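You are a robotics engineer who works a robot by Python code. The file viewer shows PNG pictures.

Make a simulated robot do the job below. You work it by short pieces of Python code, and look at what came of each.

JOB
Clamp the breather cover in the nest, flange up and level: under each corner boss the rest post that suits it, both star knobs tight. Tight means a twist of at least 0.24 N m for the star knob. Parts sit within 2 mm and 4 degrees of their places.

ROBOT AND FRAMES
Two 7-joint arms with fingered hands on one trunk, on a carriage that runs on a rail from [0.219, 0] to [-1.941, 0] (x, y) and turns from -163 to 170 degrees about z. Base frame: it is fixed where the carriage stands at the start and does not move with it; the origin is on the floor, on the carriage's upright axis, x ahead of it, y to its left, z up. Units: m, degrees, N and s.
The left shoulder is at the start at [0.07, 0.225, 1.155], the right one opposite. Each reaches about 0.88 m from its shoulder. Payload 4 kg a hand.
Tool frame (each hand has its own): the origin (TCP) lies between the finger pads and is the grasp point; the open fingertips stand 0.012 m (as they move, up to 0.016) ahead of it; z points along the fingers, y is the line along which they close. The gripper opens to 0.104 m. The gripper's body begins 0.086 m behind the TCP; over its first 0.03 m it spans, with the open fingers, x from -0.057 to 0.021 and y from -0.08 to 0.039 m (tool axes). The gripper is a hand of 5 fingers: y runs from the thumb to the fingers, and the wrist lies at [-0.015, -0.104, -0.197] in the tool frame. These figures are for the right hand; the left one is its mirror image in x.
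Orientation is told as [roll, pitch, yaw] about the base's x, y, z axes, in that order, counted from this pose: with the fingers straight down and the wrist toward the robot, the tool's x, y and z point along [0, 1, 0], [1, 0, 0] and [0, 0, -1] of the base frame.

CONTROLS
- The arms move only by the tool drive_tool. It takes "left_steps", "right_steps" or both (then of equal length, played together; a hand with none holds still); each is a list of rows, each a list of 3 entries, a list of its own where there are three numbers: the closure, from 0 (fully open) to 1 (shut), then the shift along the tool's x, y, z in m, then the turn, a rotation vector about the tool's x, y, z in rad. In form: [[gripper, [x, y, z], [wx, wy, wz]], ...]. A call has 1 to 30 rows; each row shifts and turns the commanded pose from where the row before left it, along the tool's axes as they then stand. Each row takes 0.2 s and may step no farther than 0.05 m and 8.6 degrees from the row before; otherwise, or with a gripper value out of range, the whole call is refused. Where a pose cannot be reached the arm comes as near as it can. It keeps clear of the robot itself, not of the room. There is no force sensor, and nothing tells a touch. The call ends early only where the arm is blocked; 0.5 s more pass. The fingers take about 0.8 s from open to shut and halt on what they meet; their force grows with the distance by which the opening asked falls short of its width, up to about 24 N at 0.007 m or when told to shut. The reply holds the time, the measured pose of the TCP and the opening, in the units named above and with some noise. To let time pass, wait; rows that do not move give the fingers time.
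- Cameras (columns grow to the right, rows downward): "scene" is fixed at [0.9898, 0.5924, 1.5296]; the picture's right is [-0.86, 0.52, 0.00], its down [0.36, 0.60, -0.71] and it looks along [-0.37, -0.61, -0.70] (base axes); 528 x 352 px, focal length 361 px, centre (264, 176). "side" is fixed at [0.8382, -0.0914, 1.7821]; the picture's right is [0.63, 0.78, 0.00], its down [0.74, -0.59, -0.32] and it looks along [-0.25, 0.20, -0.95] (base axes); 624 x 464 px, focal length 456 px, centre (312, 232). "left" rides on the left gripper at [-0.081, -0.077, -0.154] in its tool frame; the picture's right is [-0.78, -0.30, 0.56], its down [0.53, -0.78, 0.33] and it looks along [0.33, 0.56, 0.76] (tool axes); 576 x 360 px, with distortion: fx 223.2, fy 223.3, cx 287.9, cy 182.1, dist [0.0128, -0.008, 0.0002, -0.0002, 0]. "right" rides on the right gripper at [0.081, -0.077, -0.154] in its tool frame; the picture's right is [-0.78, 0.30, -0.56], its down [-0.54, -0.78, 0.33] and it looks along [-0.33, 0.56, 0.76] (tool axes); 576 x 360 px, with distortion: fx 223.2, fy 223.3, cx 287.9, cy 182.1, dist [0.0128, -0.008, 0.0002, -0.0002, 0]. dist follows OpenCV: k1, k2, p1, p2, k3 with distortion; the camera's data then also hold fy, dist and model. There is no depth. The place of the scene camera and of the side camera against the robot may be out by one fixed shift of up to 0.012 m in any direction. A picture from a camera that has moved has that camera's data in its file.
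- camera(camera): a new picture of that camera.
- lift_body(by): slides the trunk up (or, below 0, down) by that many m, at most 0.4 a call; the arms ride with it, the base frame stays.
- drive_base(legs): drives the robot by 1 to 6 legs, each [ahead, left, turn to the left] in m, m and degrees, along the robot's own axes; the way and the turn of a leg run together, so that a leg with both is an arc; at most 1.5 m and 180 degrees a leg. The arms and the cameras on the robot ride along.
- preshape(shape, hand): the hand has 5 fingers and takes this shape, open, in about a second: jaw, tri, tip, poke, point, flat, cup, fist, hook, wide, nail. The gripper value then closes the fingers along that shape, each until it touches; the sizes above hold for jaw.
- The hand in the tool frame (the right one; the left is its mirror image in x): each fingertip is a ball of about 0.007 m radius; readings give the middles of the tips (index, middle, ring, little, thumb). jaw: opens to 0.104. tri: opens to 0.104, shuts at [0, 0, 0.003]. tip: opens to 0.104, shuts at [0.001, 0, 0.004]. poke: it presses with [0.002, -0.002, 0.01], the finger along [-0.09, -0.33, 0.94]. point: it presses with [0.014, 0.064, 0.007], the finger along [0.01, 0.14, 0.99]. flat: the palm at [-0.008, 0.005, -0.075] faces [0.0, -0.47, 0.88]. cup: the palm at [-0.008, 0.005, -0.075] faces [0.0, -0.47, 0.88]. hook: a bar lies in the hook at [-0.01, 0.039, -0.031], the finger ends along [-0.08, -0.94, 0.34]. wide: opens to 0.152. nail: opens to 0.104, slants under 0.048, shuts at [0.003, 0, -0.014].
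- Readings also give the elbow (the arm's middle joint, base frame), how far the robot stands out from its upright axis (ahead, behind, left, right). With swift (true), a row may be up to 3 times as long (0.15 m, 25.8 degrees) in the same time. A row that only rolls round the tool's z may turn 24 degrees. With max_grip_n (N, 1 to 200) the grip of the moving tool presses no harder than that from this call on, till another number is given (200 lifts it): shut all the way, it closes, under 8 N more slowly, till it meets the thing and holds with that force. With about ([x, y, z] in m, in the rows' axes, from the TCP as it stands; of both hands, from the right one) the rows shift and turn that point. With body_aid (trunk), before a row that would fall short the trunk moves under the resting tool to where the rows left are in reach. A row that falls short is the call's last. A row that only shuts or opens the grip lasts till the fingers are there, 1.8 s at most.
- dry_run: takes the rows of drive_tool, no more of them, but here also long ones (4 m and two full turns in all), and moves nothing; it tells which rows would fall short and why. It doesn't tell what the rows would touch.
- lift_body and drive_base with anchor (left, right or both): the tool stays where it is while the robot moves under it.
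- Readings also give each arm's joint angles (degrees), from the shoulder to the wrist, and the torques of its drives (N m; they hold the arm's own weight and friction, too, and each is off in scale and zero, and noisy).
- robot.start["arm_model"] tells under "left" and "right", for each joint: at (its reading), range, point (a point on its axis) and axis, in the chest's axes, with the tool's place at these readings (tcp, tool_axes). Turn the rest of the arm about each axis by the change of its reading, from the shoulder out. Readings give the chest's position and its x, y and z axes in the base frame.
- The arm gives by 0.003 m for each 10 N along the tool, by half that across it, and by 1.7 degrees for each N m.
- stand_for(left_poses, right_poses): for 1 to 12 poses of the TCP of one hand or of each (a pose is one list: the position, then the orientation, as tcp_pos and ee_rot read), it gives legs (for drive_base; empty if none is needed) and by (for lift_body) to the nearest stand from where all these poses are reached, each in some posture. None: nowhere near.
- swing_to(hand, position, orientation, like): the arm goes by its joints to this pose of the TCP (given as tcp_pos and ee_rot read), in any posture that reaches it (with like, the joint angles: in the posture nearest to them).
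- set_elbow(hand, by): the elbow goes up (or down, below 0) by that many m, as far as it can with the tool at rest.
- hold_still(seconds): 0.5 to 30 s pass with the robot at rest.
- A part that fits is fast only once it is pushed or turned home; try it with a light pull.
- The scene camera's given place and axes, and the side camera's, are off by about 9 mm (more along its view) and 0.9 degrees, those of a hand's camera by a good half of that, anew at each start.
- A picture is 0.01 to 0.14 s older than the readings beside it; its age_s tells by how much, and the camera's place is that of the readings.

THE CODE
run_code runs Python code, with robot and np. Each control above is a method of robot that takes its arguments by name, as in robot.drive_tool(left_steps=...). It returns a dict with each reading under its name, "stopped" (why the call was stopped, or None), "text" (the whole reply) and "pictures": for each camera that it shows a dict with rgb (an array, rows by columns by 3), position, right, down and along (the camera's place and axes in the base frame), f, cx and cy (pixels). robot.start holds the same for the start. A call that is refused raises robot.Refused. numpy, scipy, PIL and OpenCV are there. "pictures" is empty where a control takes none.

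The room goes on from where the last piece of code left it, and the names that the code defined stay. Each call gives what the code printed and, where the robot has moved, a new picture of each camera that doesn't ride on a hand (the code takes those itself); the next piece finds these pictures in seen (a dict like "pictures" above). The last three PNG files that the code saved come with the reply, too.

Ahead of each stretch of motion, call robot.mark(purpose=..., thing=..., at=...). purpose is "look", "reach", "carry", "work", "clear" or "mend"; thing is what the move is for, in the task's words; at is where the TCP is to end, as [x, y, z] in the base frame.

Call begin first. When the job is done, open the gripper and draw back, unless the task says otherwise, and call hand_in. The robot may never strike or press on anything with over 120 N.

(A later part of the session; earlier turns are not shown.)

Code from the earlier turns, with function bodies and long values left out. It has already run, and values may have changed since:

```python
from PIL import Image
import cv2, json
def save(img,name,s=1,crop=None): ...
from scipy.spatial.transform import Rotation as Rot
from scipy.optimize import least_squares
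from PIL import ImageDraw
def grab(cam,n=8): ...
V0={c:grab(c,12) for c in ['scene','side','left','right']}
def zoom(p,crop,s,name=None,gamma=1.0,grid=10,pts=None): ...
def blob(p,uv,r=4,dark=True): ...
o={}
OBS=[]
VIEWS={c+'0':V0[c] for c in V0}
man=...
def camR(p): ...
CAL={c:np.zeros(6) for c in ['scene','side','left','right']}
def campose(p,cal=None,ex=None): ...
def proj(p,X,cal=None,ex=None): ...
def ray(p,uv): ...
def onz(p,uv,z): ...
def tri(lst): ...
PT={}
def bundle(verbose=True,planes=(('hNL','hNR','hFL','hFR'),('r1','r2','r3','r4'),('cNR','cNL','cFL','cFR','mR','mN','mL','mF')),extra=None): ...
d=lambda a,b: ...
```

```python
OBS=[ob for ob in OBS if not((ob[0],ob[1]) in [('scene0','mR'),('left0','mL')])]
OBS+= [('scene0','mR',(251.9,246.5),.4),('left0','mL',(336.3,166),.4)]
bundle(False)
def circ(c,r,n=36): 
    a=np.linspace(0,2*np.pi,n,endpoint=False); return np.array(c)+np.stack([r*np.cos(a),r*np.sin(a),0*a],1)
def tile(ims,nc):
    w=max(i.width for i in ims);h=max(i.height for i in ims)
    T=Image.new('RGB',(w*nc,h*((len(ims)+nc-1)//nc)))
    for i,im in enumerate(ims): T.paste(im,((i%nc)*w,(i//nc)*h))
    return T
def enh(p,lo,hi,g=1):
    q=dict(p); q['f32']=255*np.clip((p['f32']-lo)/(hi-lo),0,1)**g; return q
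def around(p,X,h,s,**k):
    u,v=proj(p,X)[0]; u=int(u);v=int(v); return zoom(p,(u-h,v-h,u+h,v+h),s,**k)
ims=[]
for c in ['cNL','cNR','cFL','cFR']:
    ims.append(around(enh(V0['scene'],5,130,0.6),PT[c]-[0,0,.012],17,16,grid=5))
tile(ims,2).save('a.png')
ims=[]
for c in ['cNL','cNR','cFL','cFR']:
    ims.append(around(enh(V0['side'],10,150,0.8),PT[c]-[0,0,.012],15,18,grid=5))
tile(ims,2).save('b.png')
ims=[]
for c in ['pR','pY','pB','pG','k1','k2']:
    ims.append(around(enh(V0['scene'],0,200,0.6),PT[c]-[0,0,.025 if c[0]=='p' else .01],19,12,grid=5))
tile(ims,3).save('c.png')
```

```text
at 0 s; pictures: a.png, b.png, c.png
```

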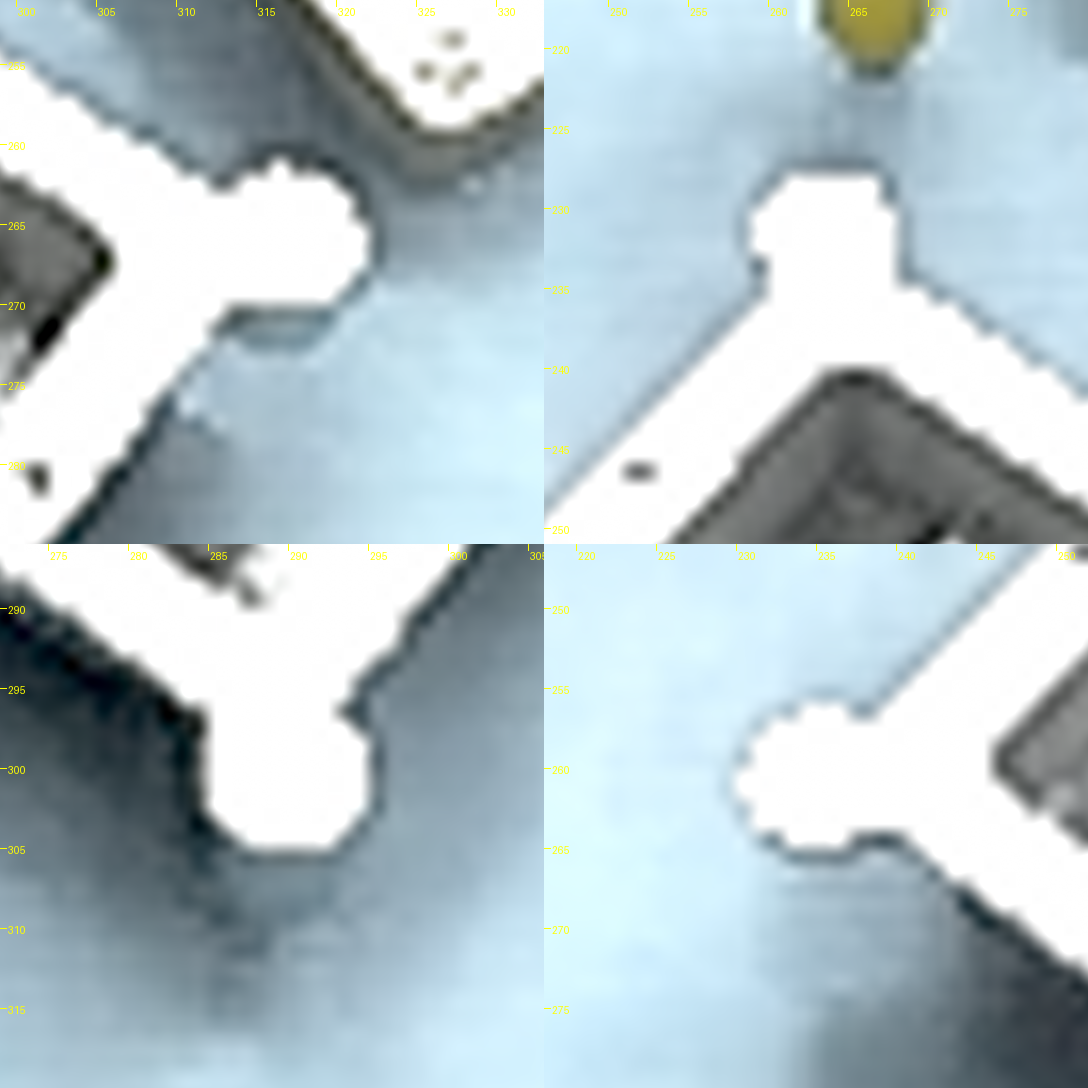

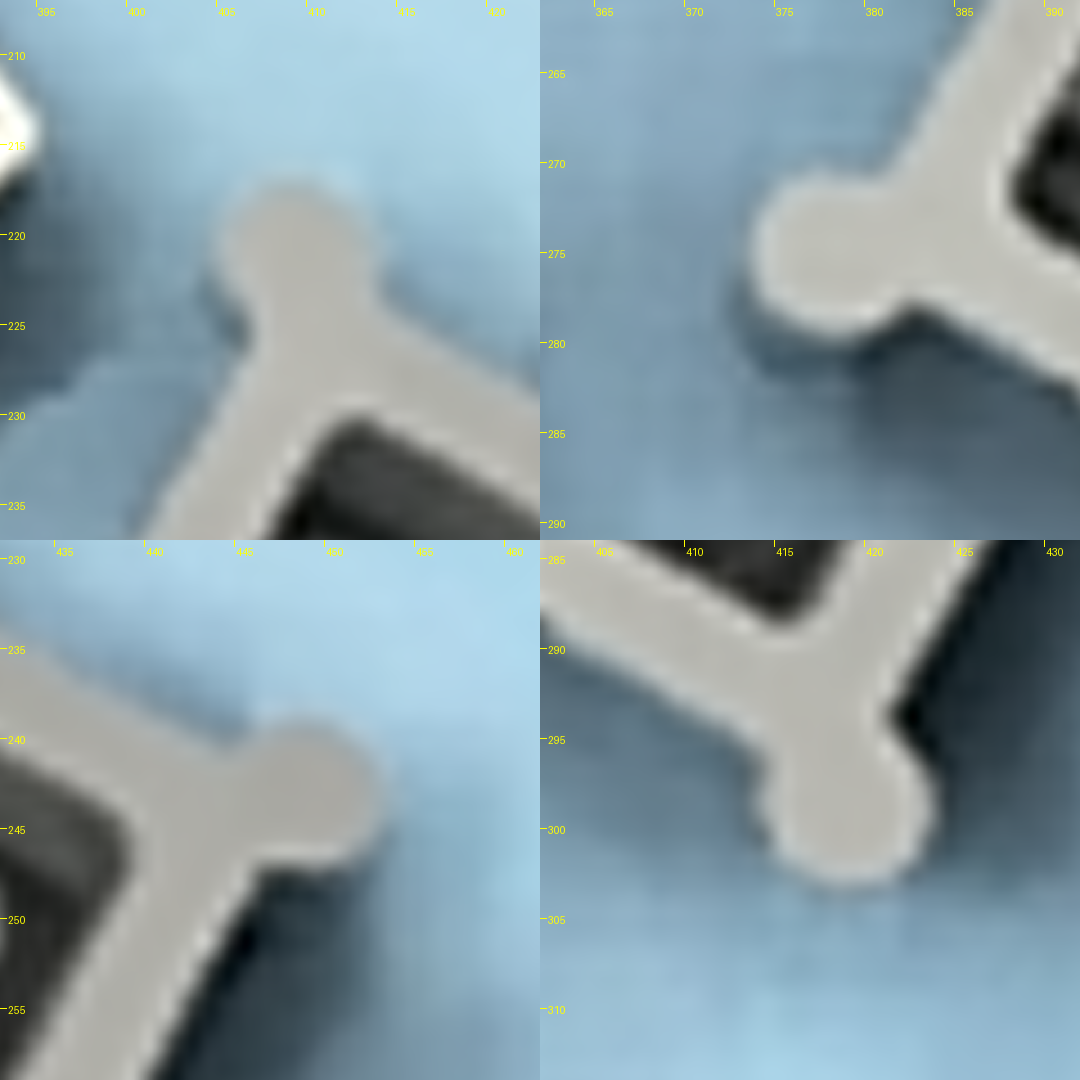

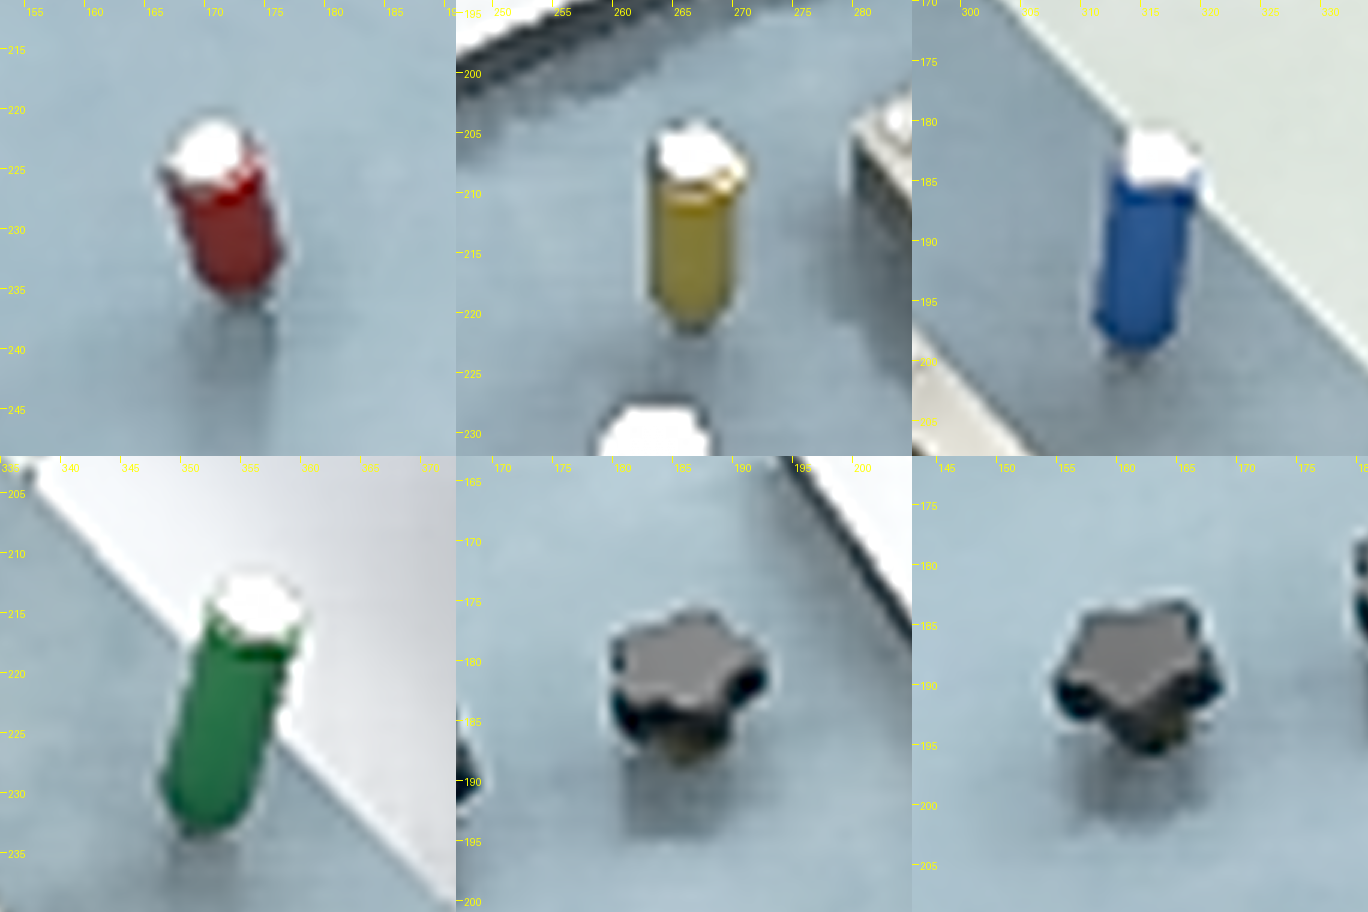

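```python
def overlay(im,p,crop,s,curves,cols=None):
    d=ImageDraw.Draw(im)
    for i,X in enumerate(curves):
        uv=(proj(p,X)-np.array(crop[:2]))*s
        col=(cols or ['red','lime','cyan','magenta','yellow','orange'])[i%len(cols or range(6))]
        for q in uv: d.ellipse([q[0]-1,q[1]-1,q[0]+1,q[1]+1],fill=col)
    return im
def view(p,X,h,s,curves=(),cols=None,**k):
    u,v=proj(p,X)[0]; u=int(u);v=int(v); crop=(u-h,v-h,u+h,v+h)
    return overlay(zoom(p,crop,s,**k),p,crop,s,curves,cols)
ims=[]
for cam,c,lo,hi in [('scene','cNL',5,130),('scene','cFL',5,100),('scene','cFR',30,130),('right','cNR',20,150),('left','cNR',20,150),('side','cNR',10,150),('left','cNL',20,150),('right','cFR',20,150),('left','cFL',20,150)]:
    ims.append(view(enh(V0[cam],lo,hi,0.7),PT[c]-[0,0,.012],14,16,[circ(PT[c]-[0,0,dz],.0095,24) for dz in (0,.004,.013,.022,.031)],grid=5))
tile(ims,3).save('a.png')
ims=[]
for cam,c in [('scene','pR'),('scene','pY'),('scene','pB'),('scene','pG'),('left','pR'),('left','pY'),('right','pY'),('left','pB'),('left','pG')]:
    top=PT[c]; 
    ims.append(view(enh(V0[cam],0,200,0.7),top-[0,0,.022],17,13,[circ(top,.0065,18),circ([top[0],top[1],.828],.008,18),circ([top[0],top[1],.816],.0045,12)],grid=5))
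tile(ims,3).save('b.png')
```

```text
at 0 s; pictures: a.png, b.png
```

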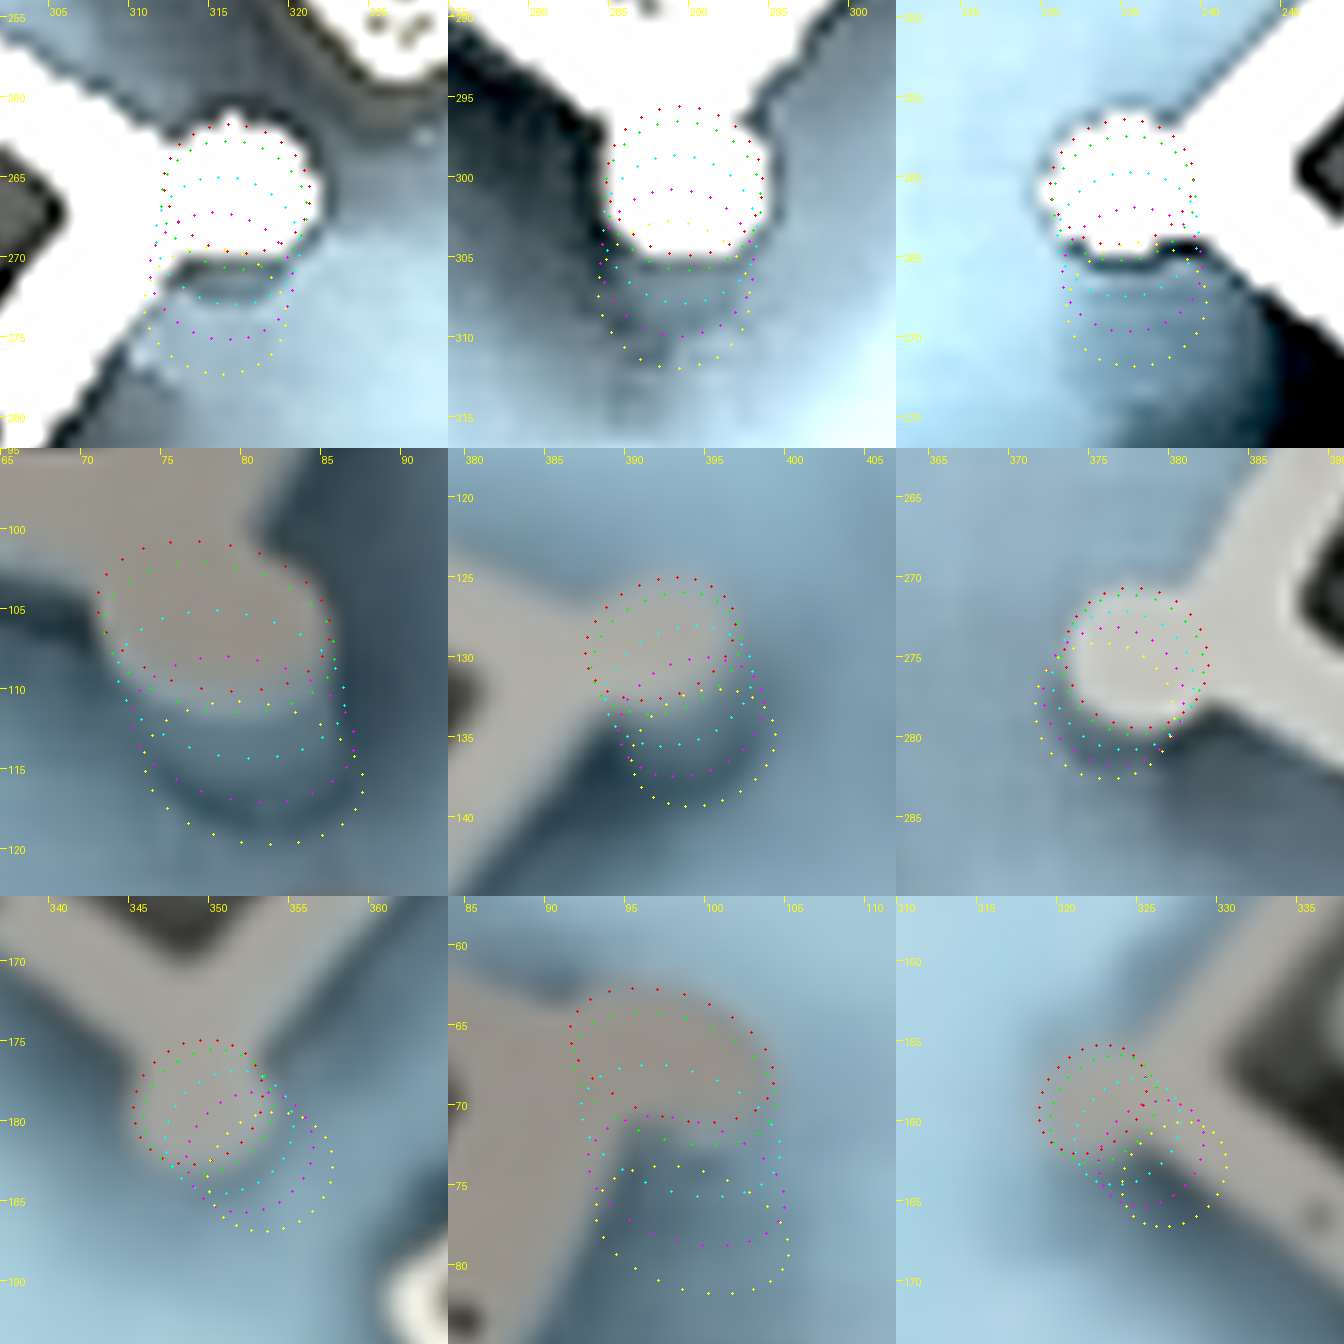

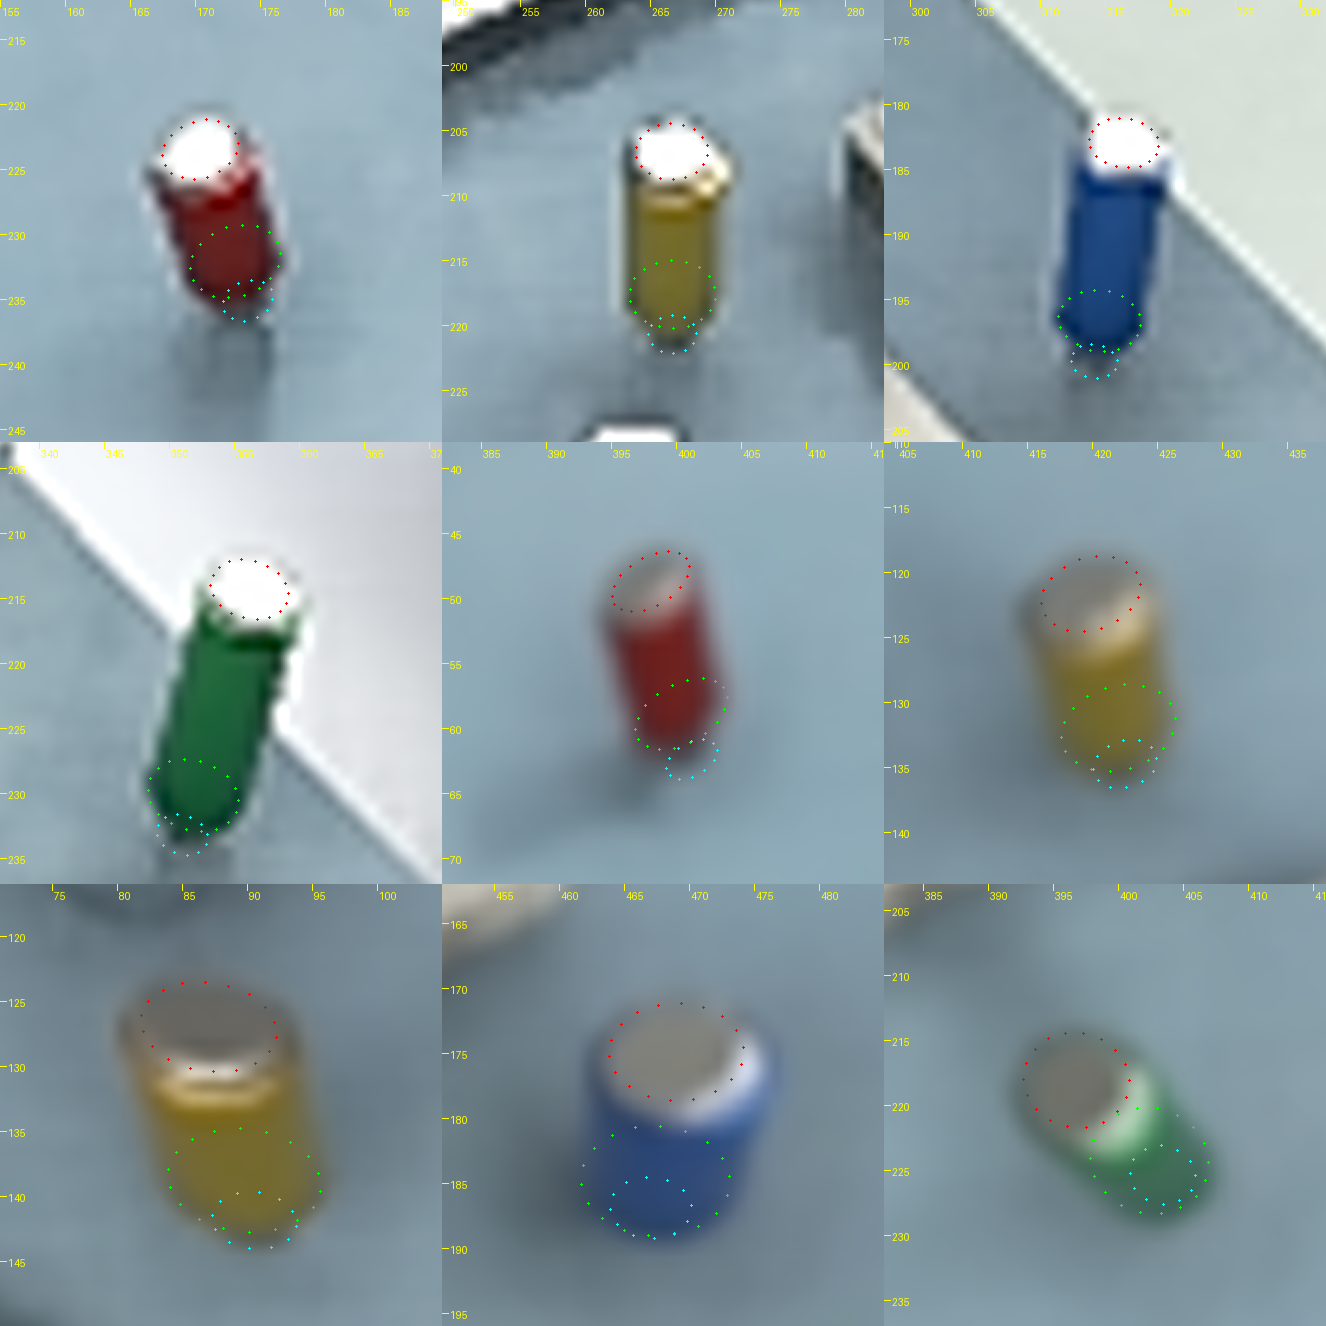

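```python
R0=np.array([[0,1,0],[1,0,0],[0,0,-1.]]).T
def Rof(rpy): return Rot.from_euler('xyz',rpy,degrees=True).as_matrix()@R0
def rpyof(R): return Rot.from_matrix(R@R0.T).as_euler('xyz',degrees=True)
def P(k,z,yaw=0): return [float(PT[k][0]),float(PT[k][1]),z,0,0,yaw]
lp=[P('pG',.875),P('pB',.868),P('hFR',.88),P('hNL',.875),[.766,.2435,.845,0,0,20],[.70,-.067,.95,0,0,0]]
rp=[P('pY',.86),P('pR',.85),P('hFL',.865),P('hNR',.855),P('k1',.835),P('k2',.835),P('sL',.92,70),P('sL',.92,-50),P('sR',.92,70),P('sR',.92,-50)]
print(robot.stand_for(left_poses=lp,right_poses=rp)['text'])
AM=robot.start['arm_model']
def fk(h,q,full=False):
    m=AM[h]; T=np.eye(4); pts=[]
    for i in range(7):
        a=np.array(m['axis'][i]);a=a/np.linalg.norm(a); p=np.array(m['point'][i]); pts.append(T[:3,:3]@p+T[:3,3])
        R=Rot.from_rotvec(a*np.radians(q[i]-m['at'][i])).as_matrix(); M=np.eye(4); M[:3,:3]=R; M[:3,3]=p-R@p; T=T@M
    pos=T[:3,:3]@np.array(m['tcp'])+T[:3,3]; R=T[:3,:3]@np.array(m['tool_axes']).T
    return (pos,R,pts) if full else (pos,R)
def ik(h,pos,R,chest,q0):
    rg=np.array(AM[h]['range']); mid=rg.mean(1); half=(rg[:,1]-rg[:,0])/2
    def f(q):
        p,Rr=fk(h,q); return np.concatenate([(p+chest-pos)*1000,Rot.from_matrix(Rr@R.T).as_rotvec()*300,0.3*((q-mid)/half)**3,0.001*(q-q0)])
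    s=least_squares(f,np.clip(q0,rg[:,0]+.1,rg[:,1]-.1),bounds=(rg[:,0],rg[:,1])); return s.x,np.linalg.norm(s.fun[:6])
for ch in ([.15,0,1.155],[.2,0,1.155],[.2,0,1.25]):
  print(ch)
  for h,ps in(('left',lp),('right',rp)):
    for p in ps:
        q,e=ik(h,np.array(p[:3]),Rof(p[3:]),np.array(ch),np.array(AM[h]['at'])); print(h,np.round(p,2),np.round(q),round(e,1),np.round(fk(h,q,True)[2][3]+ch,2))
```

```text
legs: [[0.2196, 0.0, 0.0]]
by: 0.1
[0.15, 0, 1.155]
left [0.56 0.25 0.88 0.   0.   0.  ] [ 44.  74. -61. 142.  36. -74.  70.] 0.0 [0.3  0.55 1.08]
left [0.57 0.12 0.87 0.   0.   0.  ] [ 69.  46. -89. 137.  33. -91.  90.] 0.0 [0.45 0.46 1.07]
left [ 0.75 -0.14  0.88  0.    0.    0.  ] [ 78.  -4. -88.  73.  41. -81.  79.] 0.0 [0.55 0.18 1.09]
left [0.65 0.   0.88 0.   0.   0.  ] [ 80.  23. -94. 113.  41. -88.  93.] 0.0 [0.54 0.34 1.1 ]
left [ 0.77  0.24  0.84  0.    0.   20.  ] [ 63.  46. -73. 100.  36. -79.  74.] 0.0 [0.44 0.46 1.05]
left [ 0.7  -0.07  0.95  0.    0.    0.  ] [ 93.  10. -94.  97.  55. -85.  90.] 0.0 [0.56 0.27 1.17]
right [0.71 0.12 0.86 0.   0.   0.  ] [  89.   -0. -106.   85. -128.   74.  -84.] 0.0 [ 0.56 -0.2   1.14]
right [0.92 0.04 0.85 0.   0.   0.  ] [  81.  -11.  -98.   24. -114.   51. -133.] 0.0 [ 0.55 -0.14  1.1 ]
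right [0.75 0.   0.86 0.   0.   0.  ] [  89.   17. -105.   93. -130.   70.  -92.] 0.0 [ 0.55 -0.31  1.14]
right [ 0.65 -0.14  0.86  0.    0.    0.  ] [  80.   47.  -98.  123. -142.   75.  -94.] 0.0 [ 0.46 -0.46  1.11]
right [ 0.83 -0.09  0.84  0.    0.    0.  ] [  83.   25. -101.   79. -129.   58. -110.] 0.0 [ 0.53 -0.35  1.11]
right [ 0.89 -0.1   0.84  0.    0.    0.  ] [  83.   18. -101.   59. -121.   51. -123.] 0.0 [ 0.55 -0.31  1.11]
right [ 7.2e-01 -4.0e-02  9.2e-01  0.0e+00  0.0e+00  7.0e+01] [ 107.   31. -120.  103.  -90.   29. -172.] 46.1 [ 0.51 -0.38  1.23]
right [ 7.2e-01 -4.0e-02  9.2e-01  0.0e+00  0.0e+00 -5.0e+01] [ 105.    7. -115.   91. -103.   92.  -48.] 0.0 [ 0.55 -0.25  1.23]
right [ 0.72 -0.1   0.92  0.    0.   70.  ] [ 117.   35. -134.  109.  -90.   20. -172.] 62.4 [ 0.48 -0.41  1.27]
right [  0.72  -0.1    0.92   0.     0.   -50.  ] [ 106.   18. -116.   98. -107.   91.  -49.] 0.0 [ 0.54 -0.31  1.24]
[0.2, 0, 1.155]
left [0.56 0.25 0.88 0.   0.   0.  ] [   9.  -23.   25.  144.   -8. -112.  -36.] 30.3 [0.34 0.1  0.85]
left [0.57 0.12 0.87 0.   0.   0.  ] [  -7.  -19.  -17.  144.  -26. -102.   -6.] 7.8 [0.25 0.11 0.83]
left [ 0.75 -0.14  0.88  0.    0.    0.  ] [ 80.  -2. -92.  84.  43. -86.  89.] 0.0 [0.6  0.19 1.1 ]
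left [0.65 0.   0.88 0.   0.   0.  ] [  83.   22. -100.  122.   42.  -91.  103.] 0.0 [0.59 0.33 1.12]
left [ 0.77  0.24  0.84  0.    0.   20.  ] [ 62.  52. -74. 111.  35. -82.  80.] 0.0 [0.47 0.48 1.05]
left [ 0.7  -0.07  0.95  0.    0.    0.  ] [ 97.  10. -98. 106.  58. -87.  99.] 0.0 [0.61 0.27 1.19]
right [0.71 0.12 0.86 0.   0.   0.  ] [  91.   -0. -108.   94. -128.   78.  -76.] 0.0 [ 0.61 -0.2   1.15]
right [0.92 0.04 0.85 0.   0.   0.  ] [  84.    1. -101.   53. -122.   58. -114.] 0.0 [ 0.61 -0.21  1.12]
right [0.75 0.   0.86 0.   0.   0.  ] [  90.   19. -106.  103. -132.   74.  -84.] 0.0 [ 0.6  -0.32  1.15]
right [ 0.65 -0.14  0.86  0.    0.    0.  ] [  79.   49. -100.  132. -145.   80.  -89.] 0.0 [ 0.5  -0.47  1.11]
right [ 0.83 -0.09  0.84  0.    0.    0.  ] [  83.   30. -101.   92. -134.   63. -103.] 0.0 [ 0.57 -0.38  1.11]
right [ 0.89 -0.1   0.84  0.    0.    0.  ] [  83.   25. -101.   76. -128.   56. -113.] 0.0 [ 0.58 -0.35  1.11]
right [ 7.2e-01 -4.0e-02  9.2e-01  0.0e+00  0.0e+00  7.0e+01] [ 107.   34. -119.  110.  -90.   31. -172.] 24.6 [ 0.55 -0.4   1.23]
right [ 7.2e-01 -4.0e-02  9.2e-01  0.0e+00  0.0e+00 -5.0e+01] [ 109.    8. -117.  101. -100.   92.  -39.] 0.0 [ 0.59 -0.25  1.25]
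right [ 0.72 -0.1   0.92  0.    0.   70.  ] [ 119.   38. -135.  115.  -90.   20. -172.] 43.0 [ 0.52 -0.42  1.28]
right [  0.72  -0.1    0.92   0.     0.   -50.  ] [ 109.   18. -118.  109. -105.   91.  -41.] 0.0 [ 0.58 -0.32  1.25]
[0.2, 0, 1.25]
left [0.56 0.25 0.88 0.   0.   0.  ] [ 14.  73. -55. 141.  12. -67.  75.] 0.0 [0.31 0.54 1.14]
left [0.57 0.12 0.87 0.   0.   0.  ] [ 23.  42. -64. 136.   3. -92.  72.] 0.0 [0.38 0.44 1.01]
left [ 0.75 -0.14  0.88  0.    0.    0.  ] [ 62.  -3. -86.  77.  25. -83.  82.] 0.0 [0.57 0.19 1.09]
left [0.65 0.   0.88 0.   0.   0.  ] [ 55.  23. -87. 115.  19. -93.  88.] 0.0 [0.53 0.34 1.06]
left [ 0.77  0.24  0.84  0.    0.   20.  ] [ 42.  45. -62. 103.  21. -76.  75.] 0.0 [0.44 0.45 1.07]
left [ 0.7  -0.07  0.95  0.    0.    0.  ] [ 78.  10. -96. 104.  40. -89.  96.] 0.0 [0.6  0.27 1.18]
right [0.71 0.12 0.86 0.   0.   0.  ] [  78.   -1. -111.   87. -140.   75.  -75.] 0.0 [ 0.6  -0.2   1.17]
right [0.92 0.04 0.85 0.   0.   0.  ] [  75.   -4. -103.   41. -127.   49. -114.] 0.0 [ 0.59 -0.18  1.16]
right [0.75 0.   0.86 0.   0.   0.  ] [  79.   17. -109.   96. -144.   70.  -82.] 0.0 [ 0.59 -0.31  1.18]
right [ 0.65 -0.14  0.86  0.    0.    0.  ] [  63.   47. -100.  123. -160.   75.  -88.] 0.0 [ 0.49 -0.46  1.14]
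right [ 0.83 -0.09  0.84  0.    0.    0.  ] [  73.   26. -103.   84. -143.   56.  -99.] 0.0 [ 0.57 -0.36  1.15]
right [ 0.89 -0.1   0.84  0.    0.    0.  ] [  74.   21. -103.   66. -135.   48. -110.] 0.0 [ 0.58 -0.33  1.16]
right [ 7.2e-01 -4.0e-02  9.2e-01  0.0e+00  0.0e+00  7.0e+01] [ 107.   24. -137.  103.  -90.   11. -172.] 13.0 [ 0.58 -0.35  1.33]
right [ 7.2e-01 -4.0e-02  9.2e-01  0.0e+00  0.0e+00 -5.0e+01] [  94.    7. -118.   97. -112.   91.  -36.] 0.0 [ 0.61 -0.25  1.27]
right [ 0.72 -0.1   0.92  0.    0.   70.  ] [ 112.   29. -147.  108.  -93.    4. -172.] 25.6 [ 0.56 -0.38  1.35]
right [  0.72  -0.1    0.92   0.     0.   -50.  ] [  95.   17. -119.  104. -117.   91.  -37.] 0.0 [ 0.6  -0.31  1.27]
at 0 s; pictures: scene, side
```

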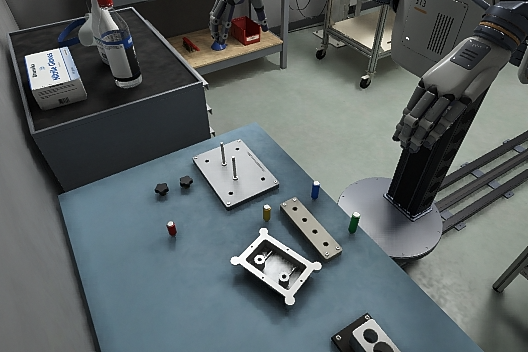

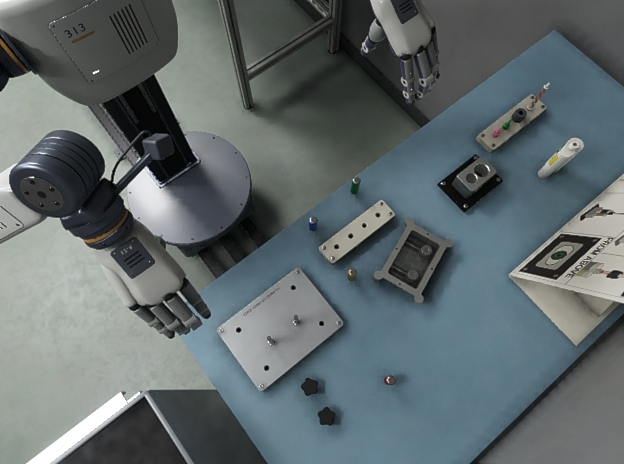

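```python
sc,sd=V0['scene'],V0['side']
print('cab corner',tri([(sc,(207,81)),(sd,(143,392))]))
zoom(V0['right'],(220,90,576,360),3.5,'a.png',0.7,grid=20)
zoom(V0['scene'],(0,0,240,200),5,'b.png',0.7,grid=20)
print('card',tri([(sd,(509,274)),(V0['left'],(293,144))]))
print('table corner',onz(sc,(257,123),.815),onz(sc,(58,196),.815))
```

```text
cab corner [ 0.65453802 -0.32146605  0.96156208]
card [0.91952891 0.3919694  0.8190012 ]
table corner [ 0.53043281 -0.23697291  0.815     ] [ 1.13307858 -0.24088462  0.815     ]
at 0 s; pictures: a.png, b.png
```

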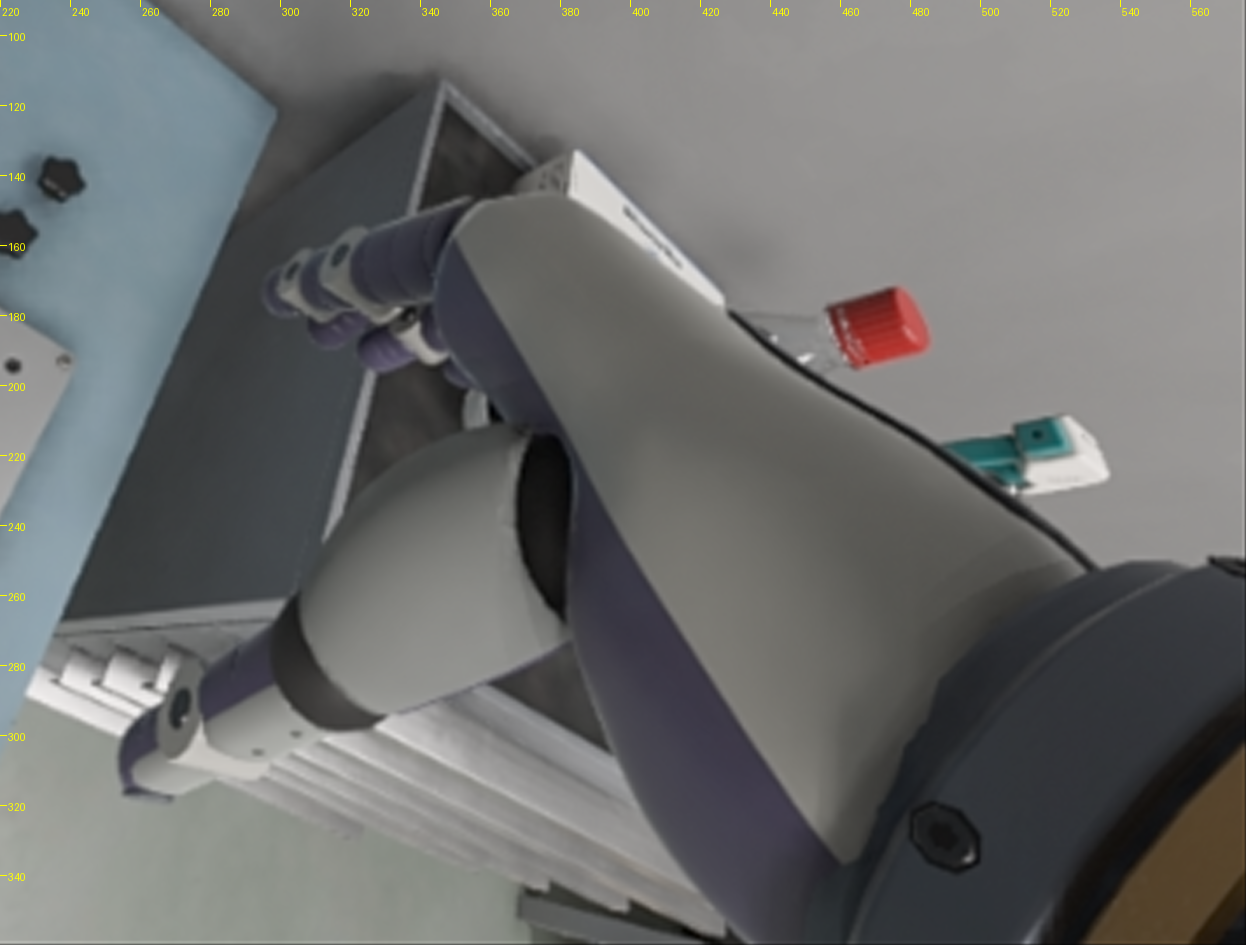

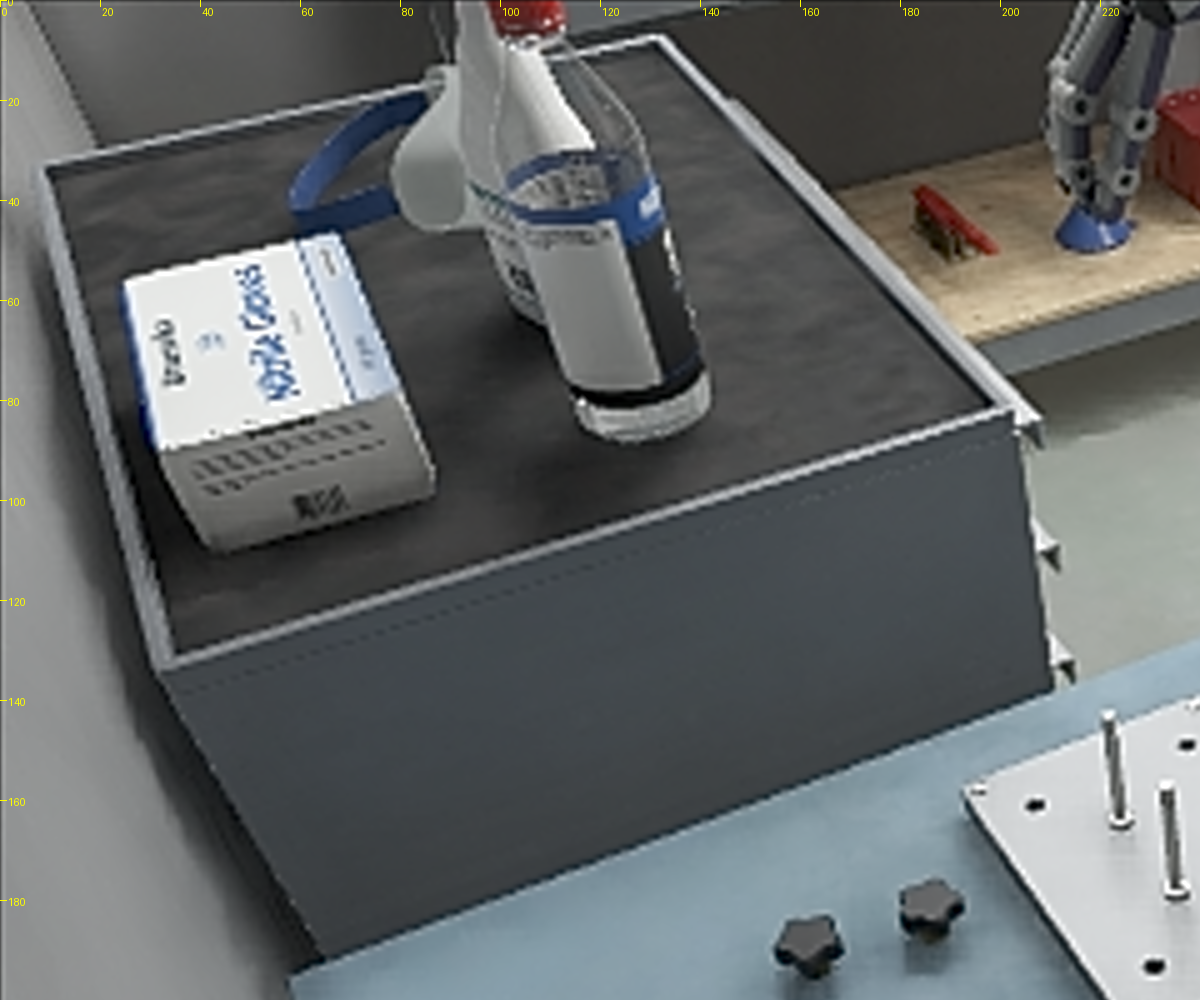

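```python
CMD={}
LAST={'r':robot.start}
def sync(r,hands=('left','right')):
    for h in hands: CMD[h]=dict(p=np.array(r[h+'_tcp_pos'],float),R=Rof(r[h+'_ee_rot']),g=CMD.get(h,{}).get('g',0.0))
def brief(r,h='right'):
    LAST['r']=r
    print('t',r['clock'],'stopped',r['stopped'],'tcp',r[h+'_tcp_pos'],r[h+'_ee_rot'],'gap',r[h+'_finger_gap'],'cmd',np.round(CMD[h]['p'],4),np.round(rpyof(CMD[h]['R']),1))
    print(' q',r[h+'_joint angles'],'tq',r[h+'_joint torques'],'elbow',r[h+'_elbow'],'chest',r['chest position'])
    print(' tips',r[h+'_fingertips'])
def plan(h,wps,g=None,vmax=.04,v0=.012,v1=.006,acc=.012,wmax=7.5,rad=.04,gspan=(0,1)):
    """wps: list of (pos, rpy or None); rounded corners, eased speed -> list of (p,R,g)"""
    c=CMD[h]; Ps=[c['p']]+[np.array(w[0],float) for w in wps]; Rs=[c['R']]
    for w in wps: Rs.append(Rs[-1] if w[1] is None else (Rof(w[1]) if np.ndim(w[1])==1 else w[1]))
    def at(u):
        i=min(int(u),len(Ps)-2); f=u-i
        return Ps[i]+(Ps[i+1]-Ps[i])*f, Rs[i]@Rot.from_rotvec(Rot.from_matrix(Rs[i].T@Rs[i+1]).as_rotvec()*f).as_matrix()
    Ls=[np.linalg.norm(Ps[i+1]-Ps[i])+1e-9 for i in range(len(Ps)-1)]
    def pos(u):
        k=int(round(u))
        if 0<k<len(Ps)-1:
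            a=min(.5,rad/Ls[k-1]); b=min(.5,rad/Ls[k])
            if k-a<u<k+b:
                t=(u-(k-a))/a/2 if u<k else .5+(u-k)/b/2
                A=at(k-a)[0];B=at(k+b)[0]; return (1-t)**2*A+2*t*(1-t)*Ps[k]+t*t*B
        return at(u)[0]
    us=np.linspace(0,len(Ps)-1,150*(len(Ps)-1)+1); pp=np.array([pos(u) for u in us]); RR=[at(u)[1] for u in us]
    ds=np.array([max(np.linalg.norm(pp[i+1]-pp[i]),np.degrees(Rot.from_matrix(RR[i].T@RR[i+1]).magnitude())/wmax*vmax) for i in range(len(us)-1)])
    S=np.concatenate([[0],np.cumsum(ds)]); T=S[-1]
    for n in range(1,200):
        st=np.array([min(vmax,v0+acc*i,v1+acc*(n-1-i)) for i in range(n)])
        if st.sum()>=T: break
    ss=np.cumsum(st)/st.sum()*T; out=[]; g=c['g'] if g is None else g
    for i,s in enumerate(ss):
        u=np.interp(s,S,us) if i<n-1 else us[-1]
        f=np.clip(((i+1)/n-gspan[0])/(gspan[1]-gspan[0]),0,1)
        out.append((pos(u),at(u)[1],c['g']+(g-c['g'])*f))
    return out
def rows_of(h,poses):
    p,R=CMD[h]['p'],CMD[h]['R']; rows=[]
    for q,Q,g in poses:
        rows.append([float(g),[float(x) for x in R.T@(q-p)],[float(x) for x in Rot.from_matrix(R.T@Q).as_rotvec()]]); p,R=q,Q
    return rows
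def run(h,poses,dry=False,quiet=False,**kw):
    rows=rows_of(h,poses)
    if dry: print(len(rows),robot.dry_run(**{h+'_steps':rows})['text']); return
    r=robot.drive_tool(**{h+'_steps':rows},**kw)
    CMD[h]=dict(p=poses[-1][0],R=poses[-1][1],g=poses[-1][2])
    if r['stopped']: print('STOPPED',r['text']); sync(r,[h])
    LAST['r']=r
    if not quiet: brief(r,h)
    return r
def mark(purpose,thing,at): robot.mark(purpose=purpose,thing=thing,at=[float(round(x,4)) for x in at])
ps=np.array([robot.camera(camera='right')['pictures']['right']['position'] for i in range(5)]); print(ps)
mark('reach','red rest post',[.919,.038,.92])
r=robot.drive_base(legs=[[0.18,0,0]]); sync(r); print(r['text'])
V1={'left':grab('left',8),'right':grab('right',8)}
pl=plan('right',[([.917,.039,.93],[0,0,10])],g=.55)
run('right',pl,dry=True)
save(np.vstack([V1['left']['rgb'],V1['right']['rgb']]),'c.png',2)
```

```text
[[ 0.5293 -0.0686  1.3107]
 [ 0.5293 -0.0686  1.3107]
 [ 0.5293 -0.0686  1.3107]
 [ 0.5293 -0.0686  1.3107]
 [ 0.5293 -0.0686  1.3107]]
clock: 2.2
left_tcp_pos: [0.7067, 0.3164, 1.1614]
left_ee_rot: [0.0, 0.0, 0.3]
left_finger_gap: 0.1035
left_shape: jaw
left_fingertips: [[-0.0055, 0.0587, 0.0026], [0.0115, 0.0587, 0.0037], [0.0282, 0.0595, 0.0008], [0.0427, 0.0569, -0.0189], [0.0007, -0.0588, 0.0021]]
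left_joint angles: [75.3, 52.3, -29.9, 107.8, 65.5, -111.3, 34.8]
left_joint torques: [15.34, 1.41, 5.07, 0.12, -0.5, 0.56, -0.04]
left_elbow: [0.4637, 0.4891, 1.1178]
right_tcp_pos: [0.7861, -0.1498, 1.1583]
right_ee_rot: [0.0, 0.0, 0.2]
right_finger_gap: 0.1037
right_shape: jaw
right_fingertips: [[0.0068, 0.0588, 0.003], [-0.0113, 0.0597, 0.0042], [-0.0279, 0.0588, 0.0005], [-0.0433, 0.0569, -0.0185], [-0.0003, -0.0587, 0.0017]]
right_joint angles: [95.7, 34.4, -62.8, 94.1, -115.1, 99.2, -128.6]
right_joint torques: [24.61, -0.16, 6.56, 0.65, -0.71, -0.58, -0.17]
right_elbow: [0.542, -0.4028, 1.1966]
trunk travel left (down, up): [-0.65, 0.29]
robot x, y, heading: [0.1775, 0.0017, 0.2]
stands out: [0.681, 2.341, 0.569, 0.481]
chest position: [0.1793, 0.0004, 1.1541]
chest axes: [[1.0, 0.0014, 0.0009], [-0.0014, 1.0, 0.0], [-0.0009, 0.0, 1.0]]
11 every row is in reach
right fingertips at the last pose, as now bent (base frame): [[0.974, 0.055, 0.926], [0.978, 0.038, 0.925], [0.981, 0.021, 0.929], [0.981, 0.006, 0.948], [0.86, 0.029, 0.927]]
at 2 s; pictures: scene, side, c.png
```

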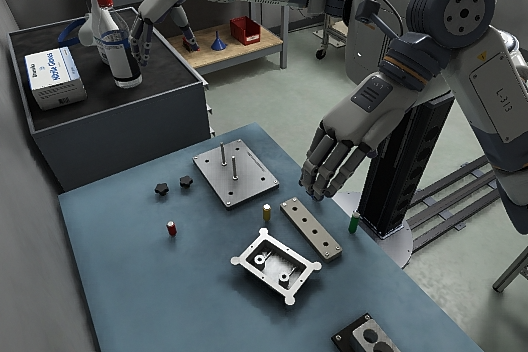

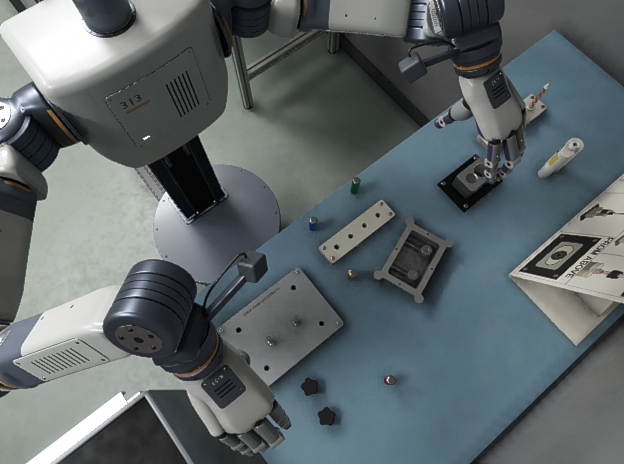

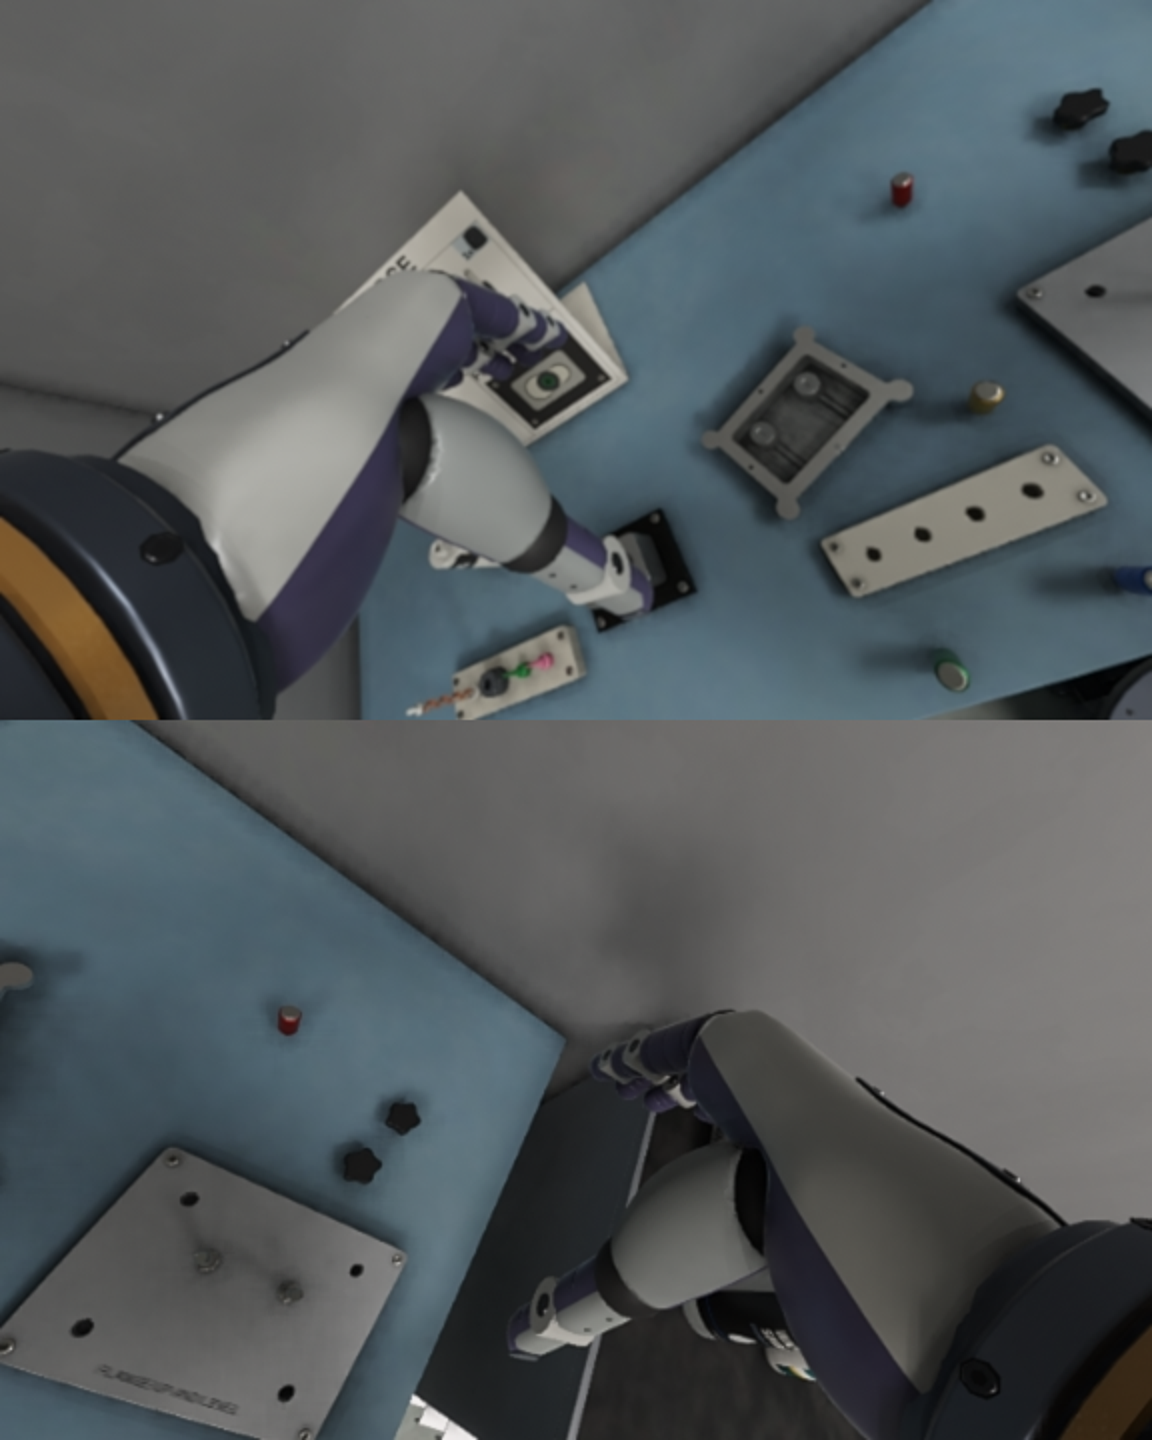

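```python
CMD['right']['p']=np.array([.7855,-.1495,1.1575]); CMD['right']['R']=Rof([0,0,.15])
LOG=[]
def log(r,h='right'): LOG.append((CMD[h]['p'].copy(),np.array(r[h+'_tcp_pos']),rpyof(CMD[h]['R']),np.array(r[h+'_ee_rot'])))
pl=plan('right',[([.917,.039,.925],[0,0,10])],g=.55)
r=run('right',pl); log(r)
VIEWS['left1']=V1['left'];VIEWS['right1']=V1['right']
VIEWS['r2']=grab('right',8)
def show(p,name,s=2.4,gamma=.75,names=None):
    names=list(PT) if names is None else names
    crop=(0,0,p['rgb'].shape[1],p['rgb'].shape[0]); im=zoom(p,crop,s,None,gamma,grid=50); d=ImageDraw.Draw(im)
    R,t=campose(p)
    for k in names:
        Y=(PT[k]-t)@R
        if Y[2]<=0 or np.hypot(Y[0],Y[1])/Y[2]>1.7: continue
        u,v=proj(p,PT[k])[0]*s; d.ellipse([u-1.5,v-1.5,u+1.5,v+1.5],fill='red'); d.text((u+6,v-14),k,fill='yellow')
    im.save(name)
show(VIEWS['r2'],'a.png')
```

```text
t 5.1 stopped None tcp [0.9194, 0.0396, 0.9243] [0.0, 0.0, 10.0] gap 0.0469 cmd [0.917 0.039 0.925] [ 0.  0. 10.]
 q [81.0, 1.8, -77.2, 50.4, -128.7, 64.8, -138.2] tq [28.8, -0.71, 4.93, 3.1, -0.63, -0.51, -0.19] elbow [0.5861, -0.2137, 1.1062] chest [0.1815, -0.0008, 1.1551]
 tips [[0.0065, 0.0311, 0.0034], [-0.0115, 0.0315, 0.0036], [-0.0269, 0.0307, -0.0003], [-0.0416, 0.0333, -0.012], [0.0005, -0.0307, 0.0026]]
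at 5 s; pictures: scene, side, a.png
```

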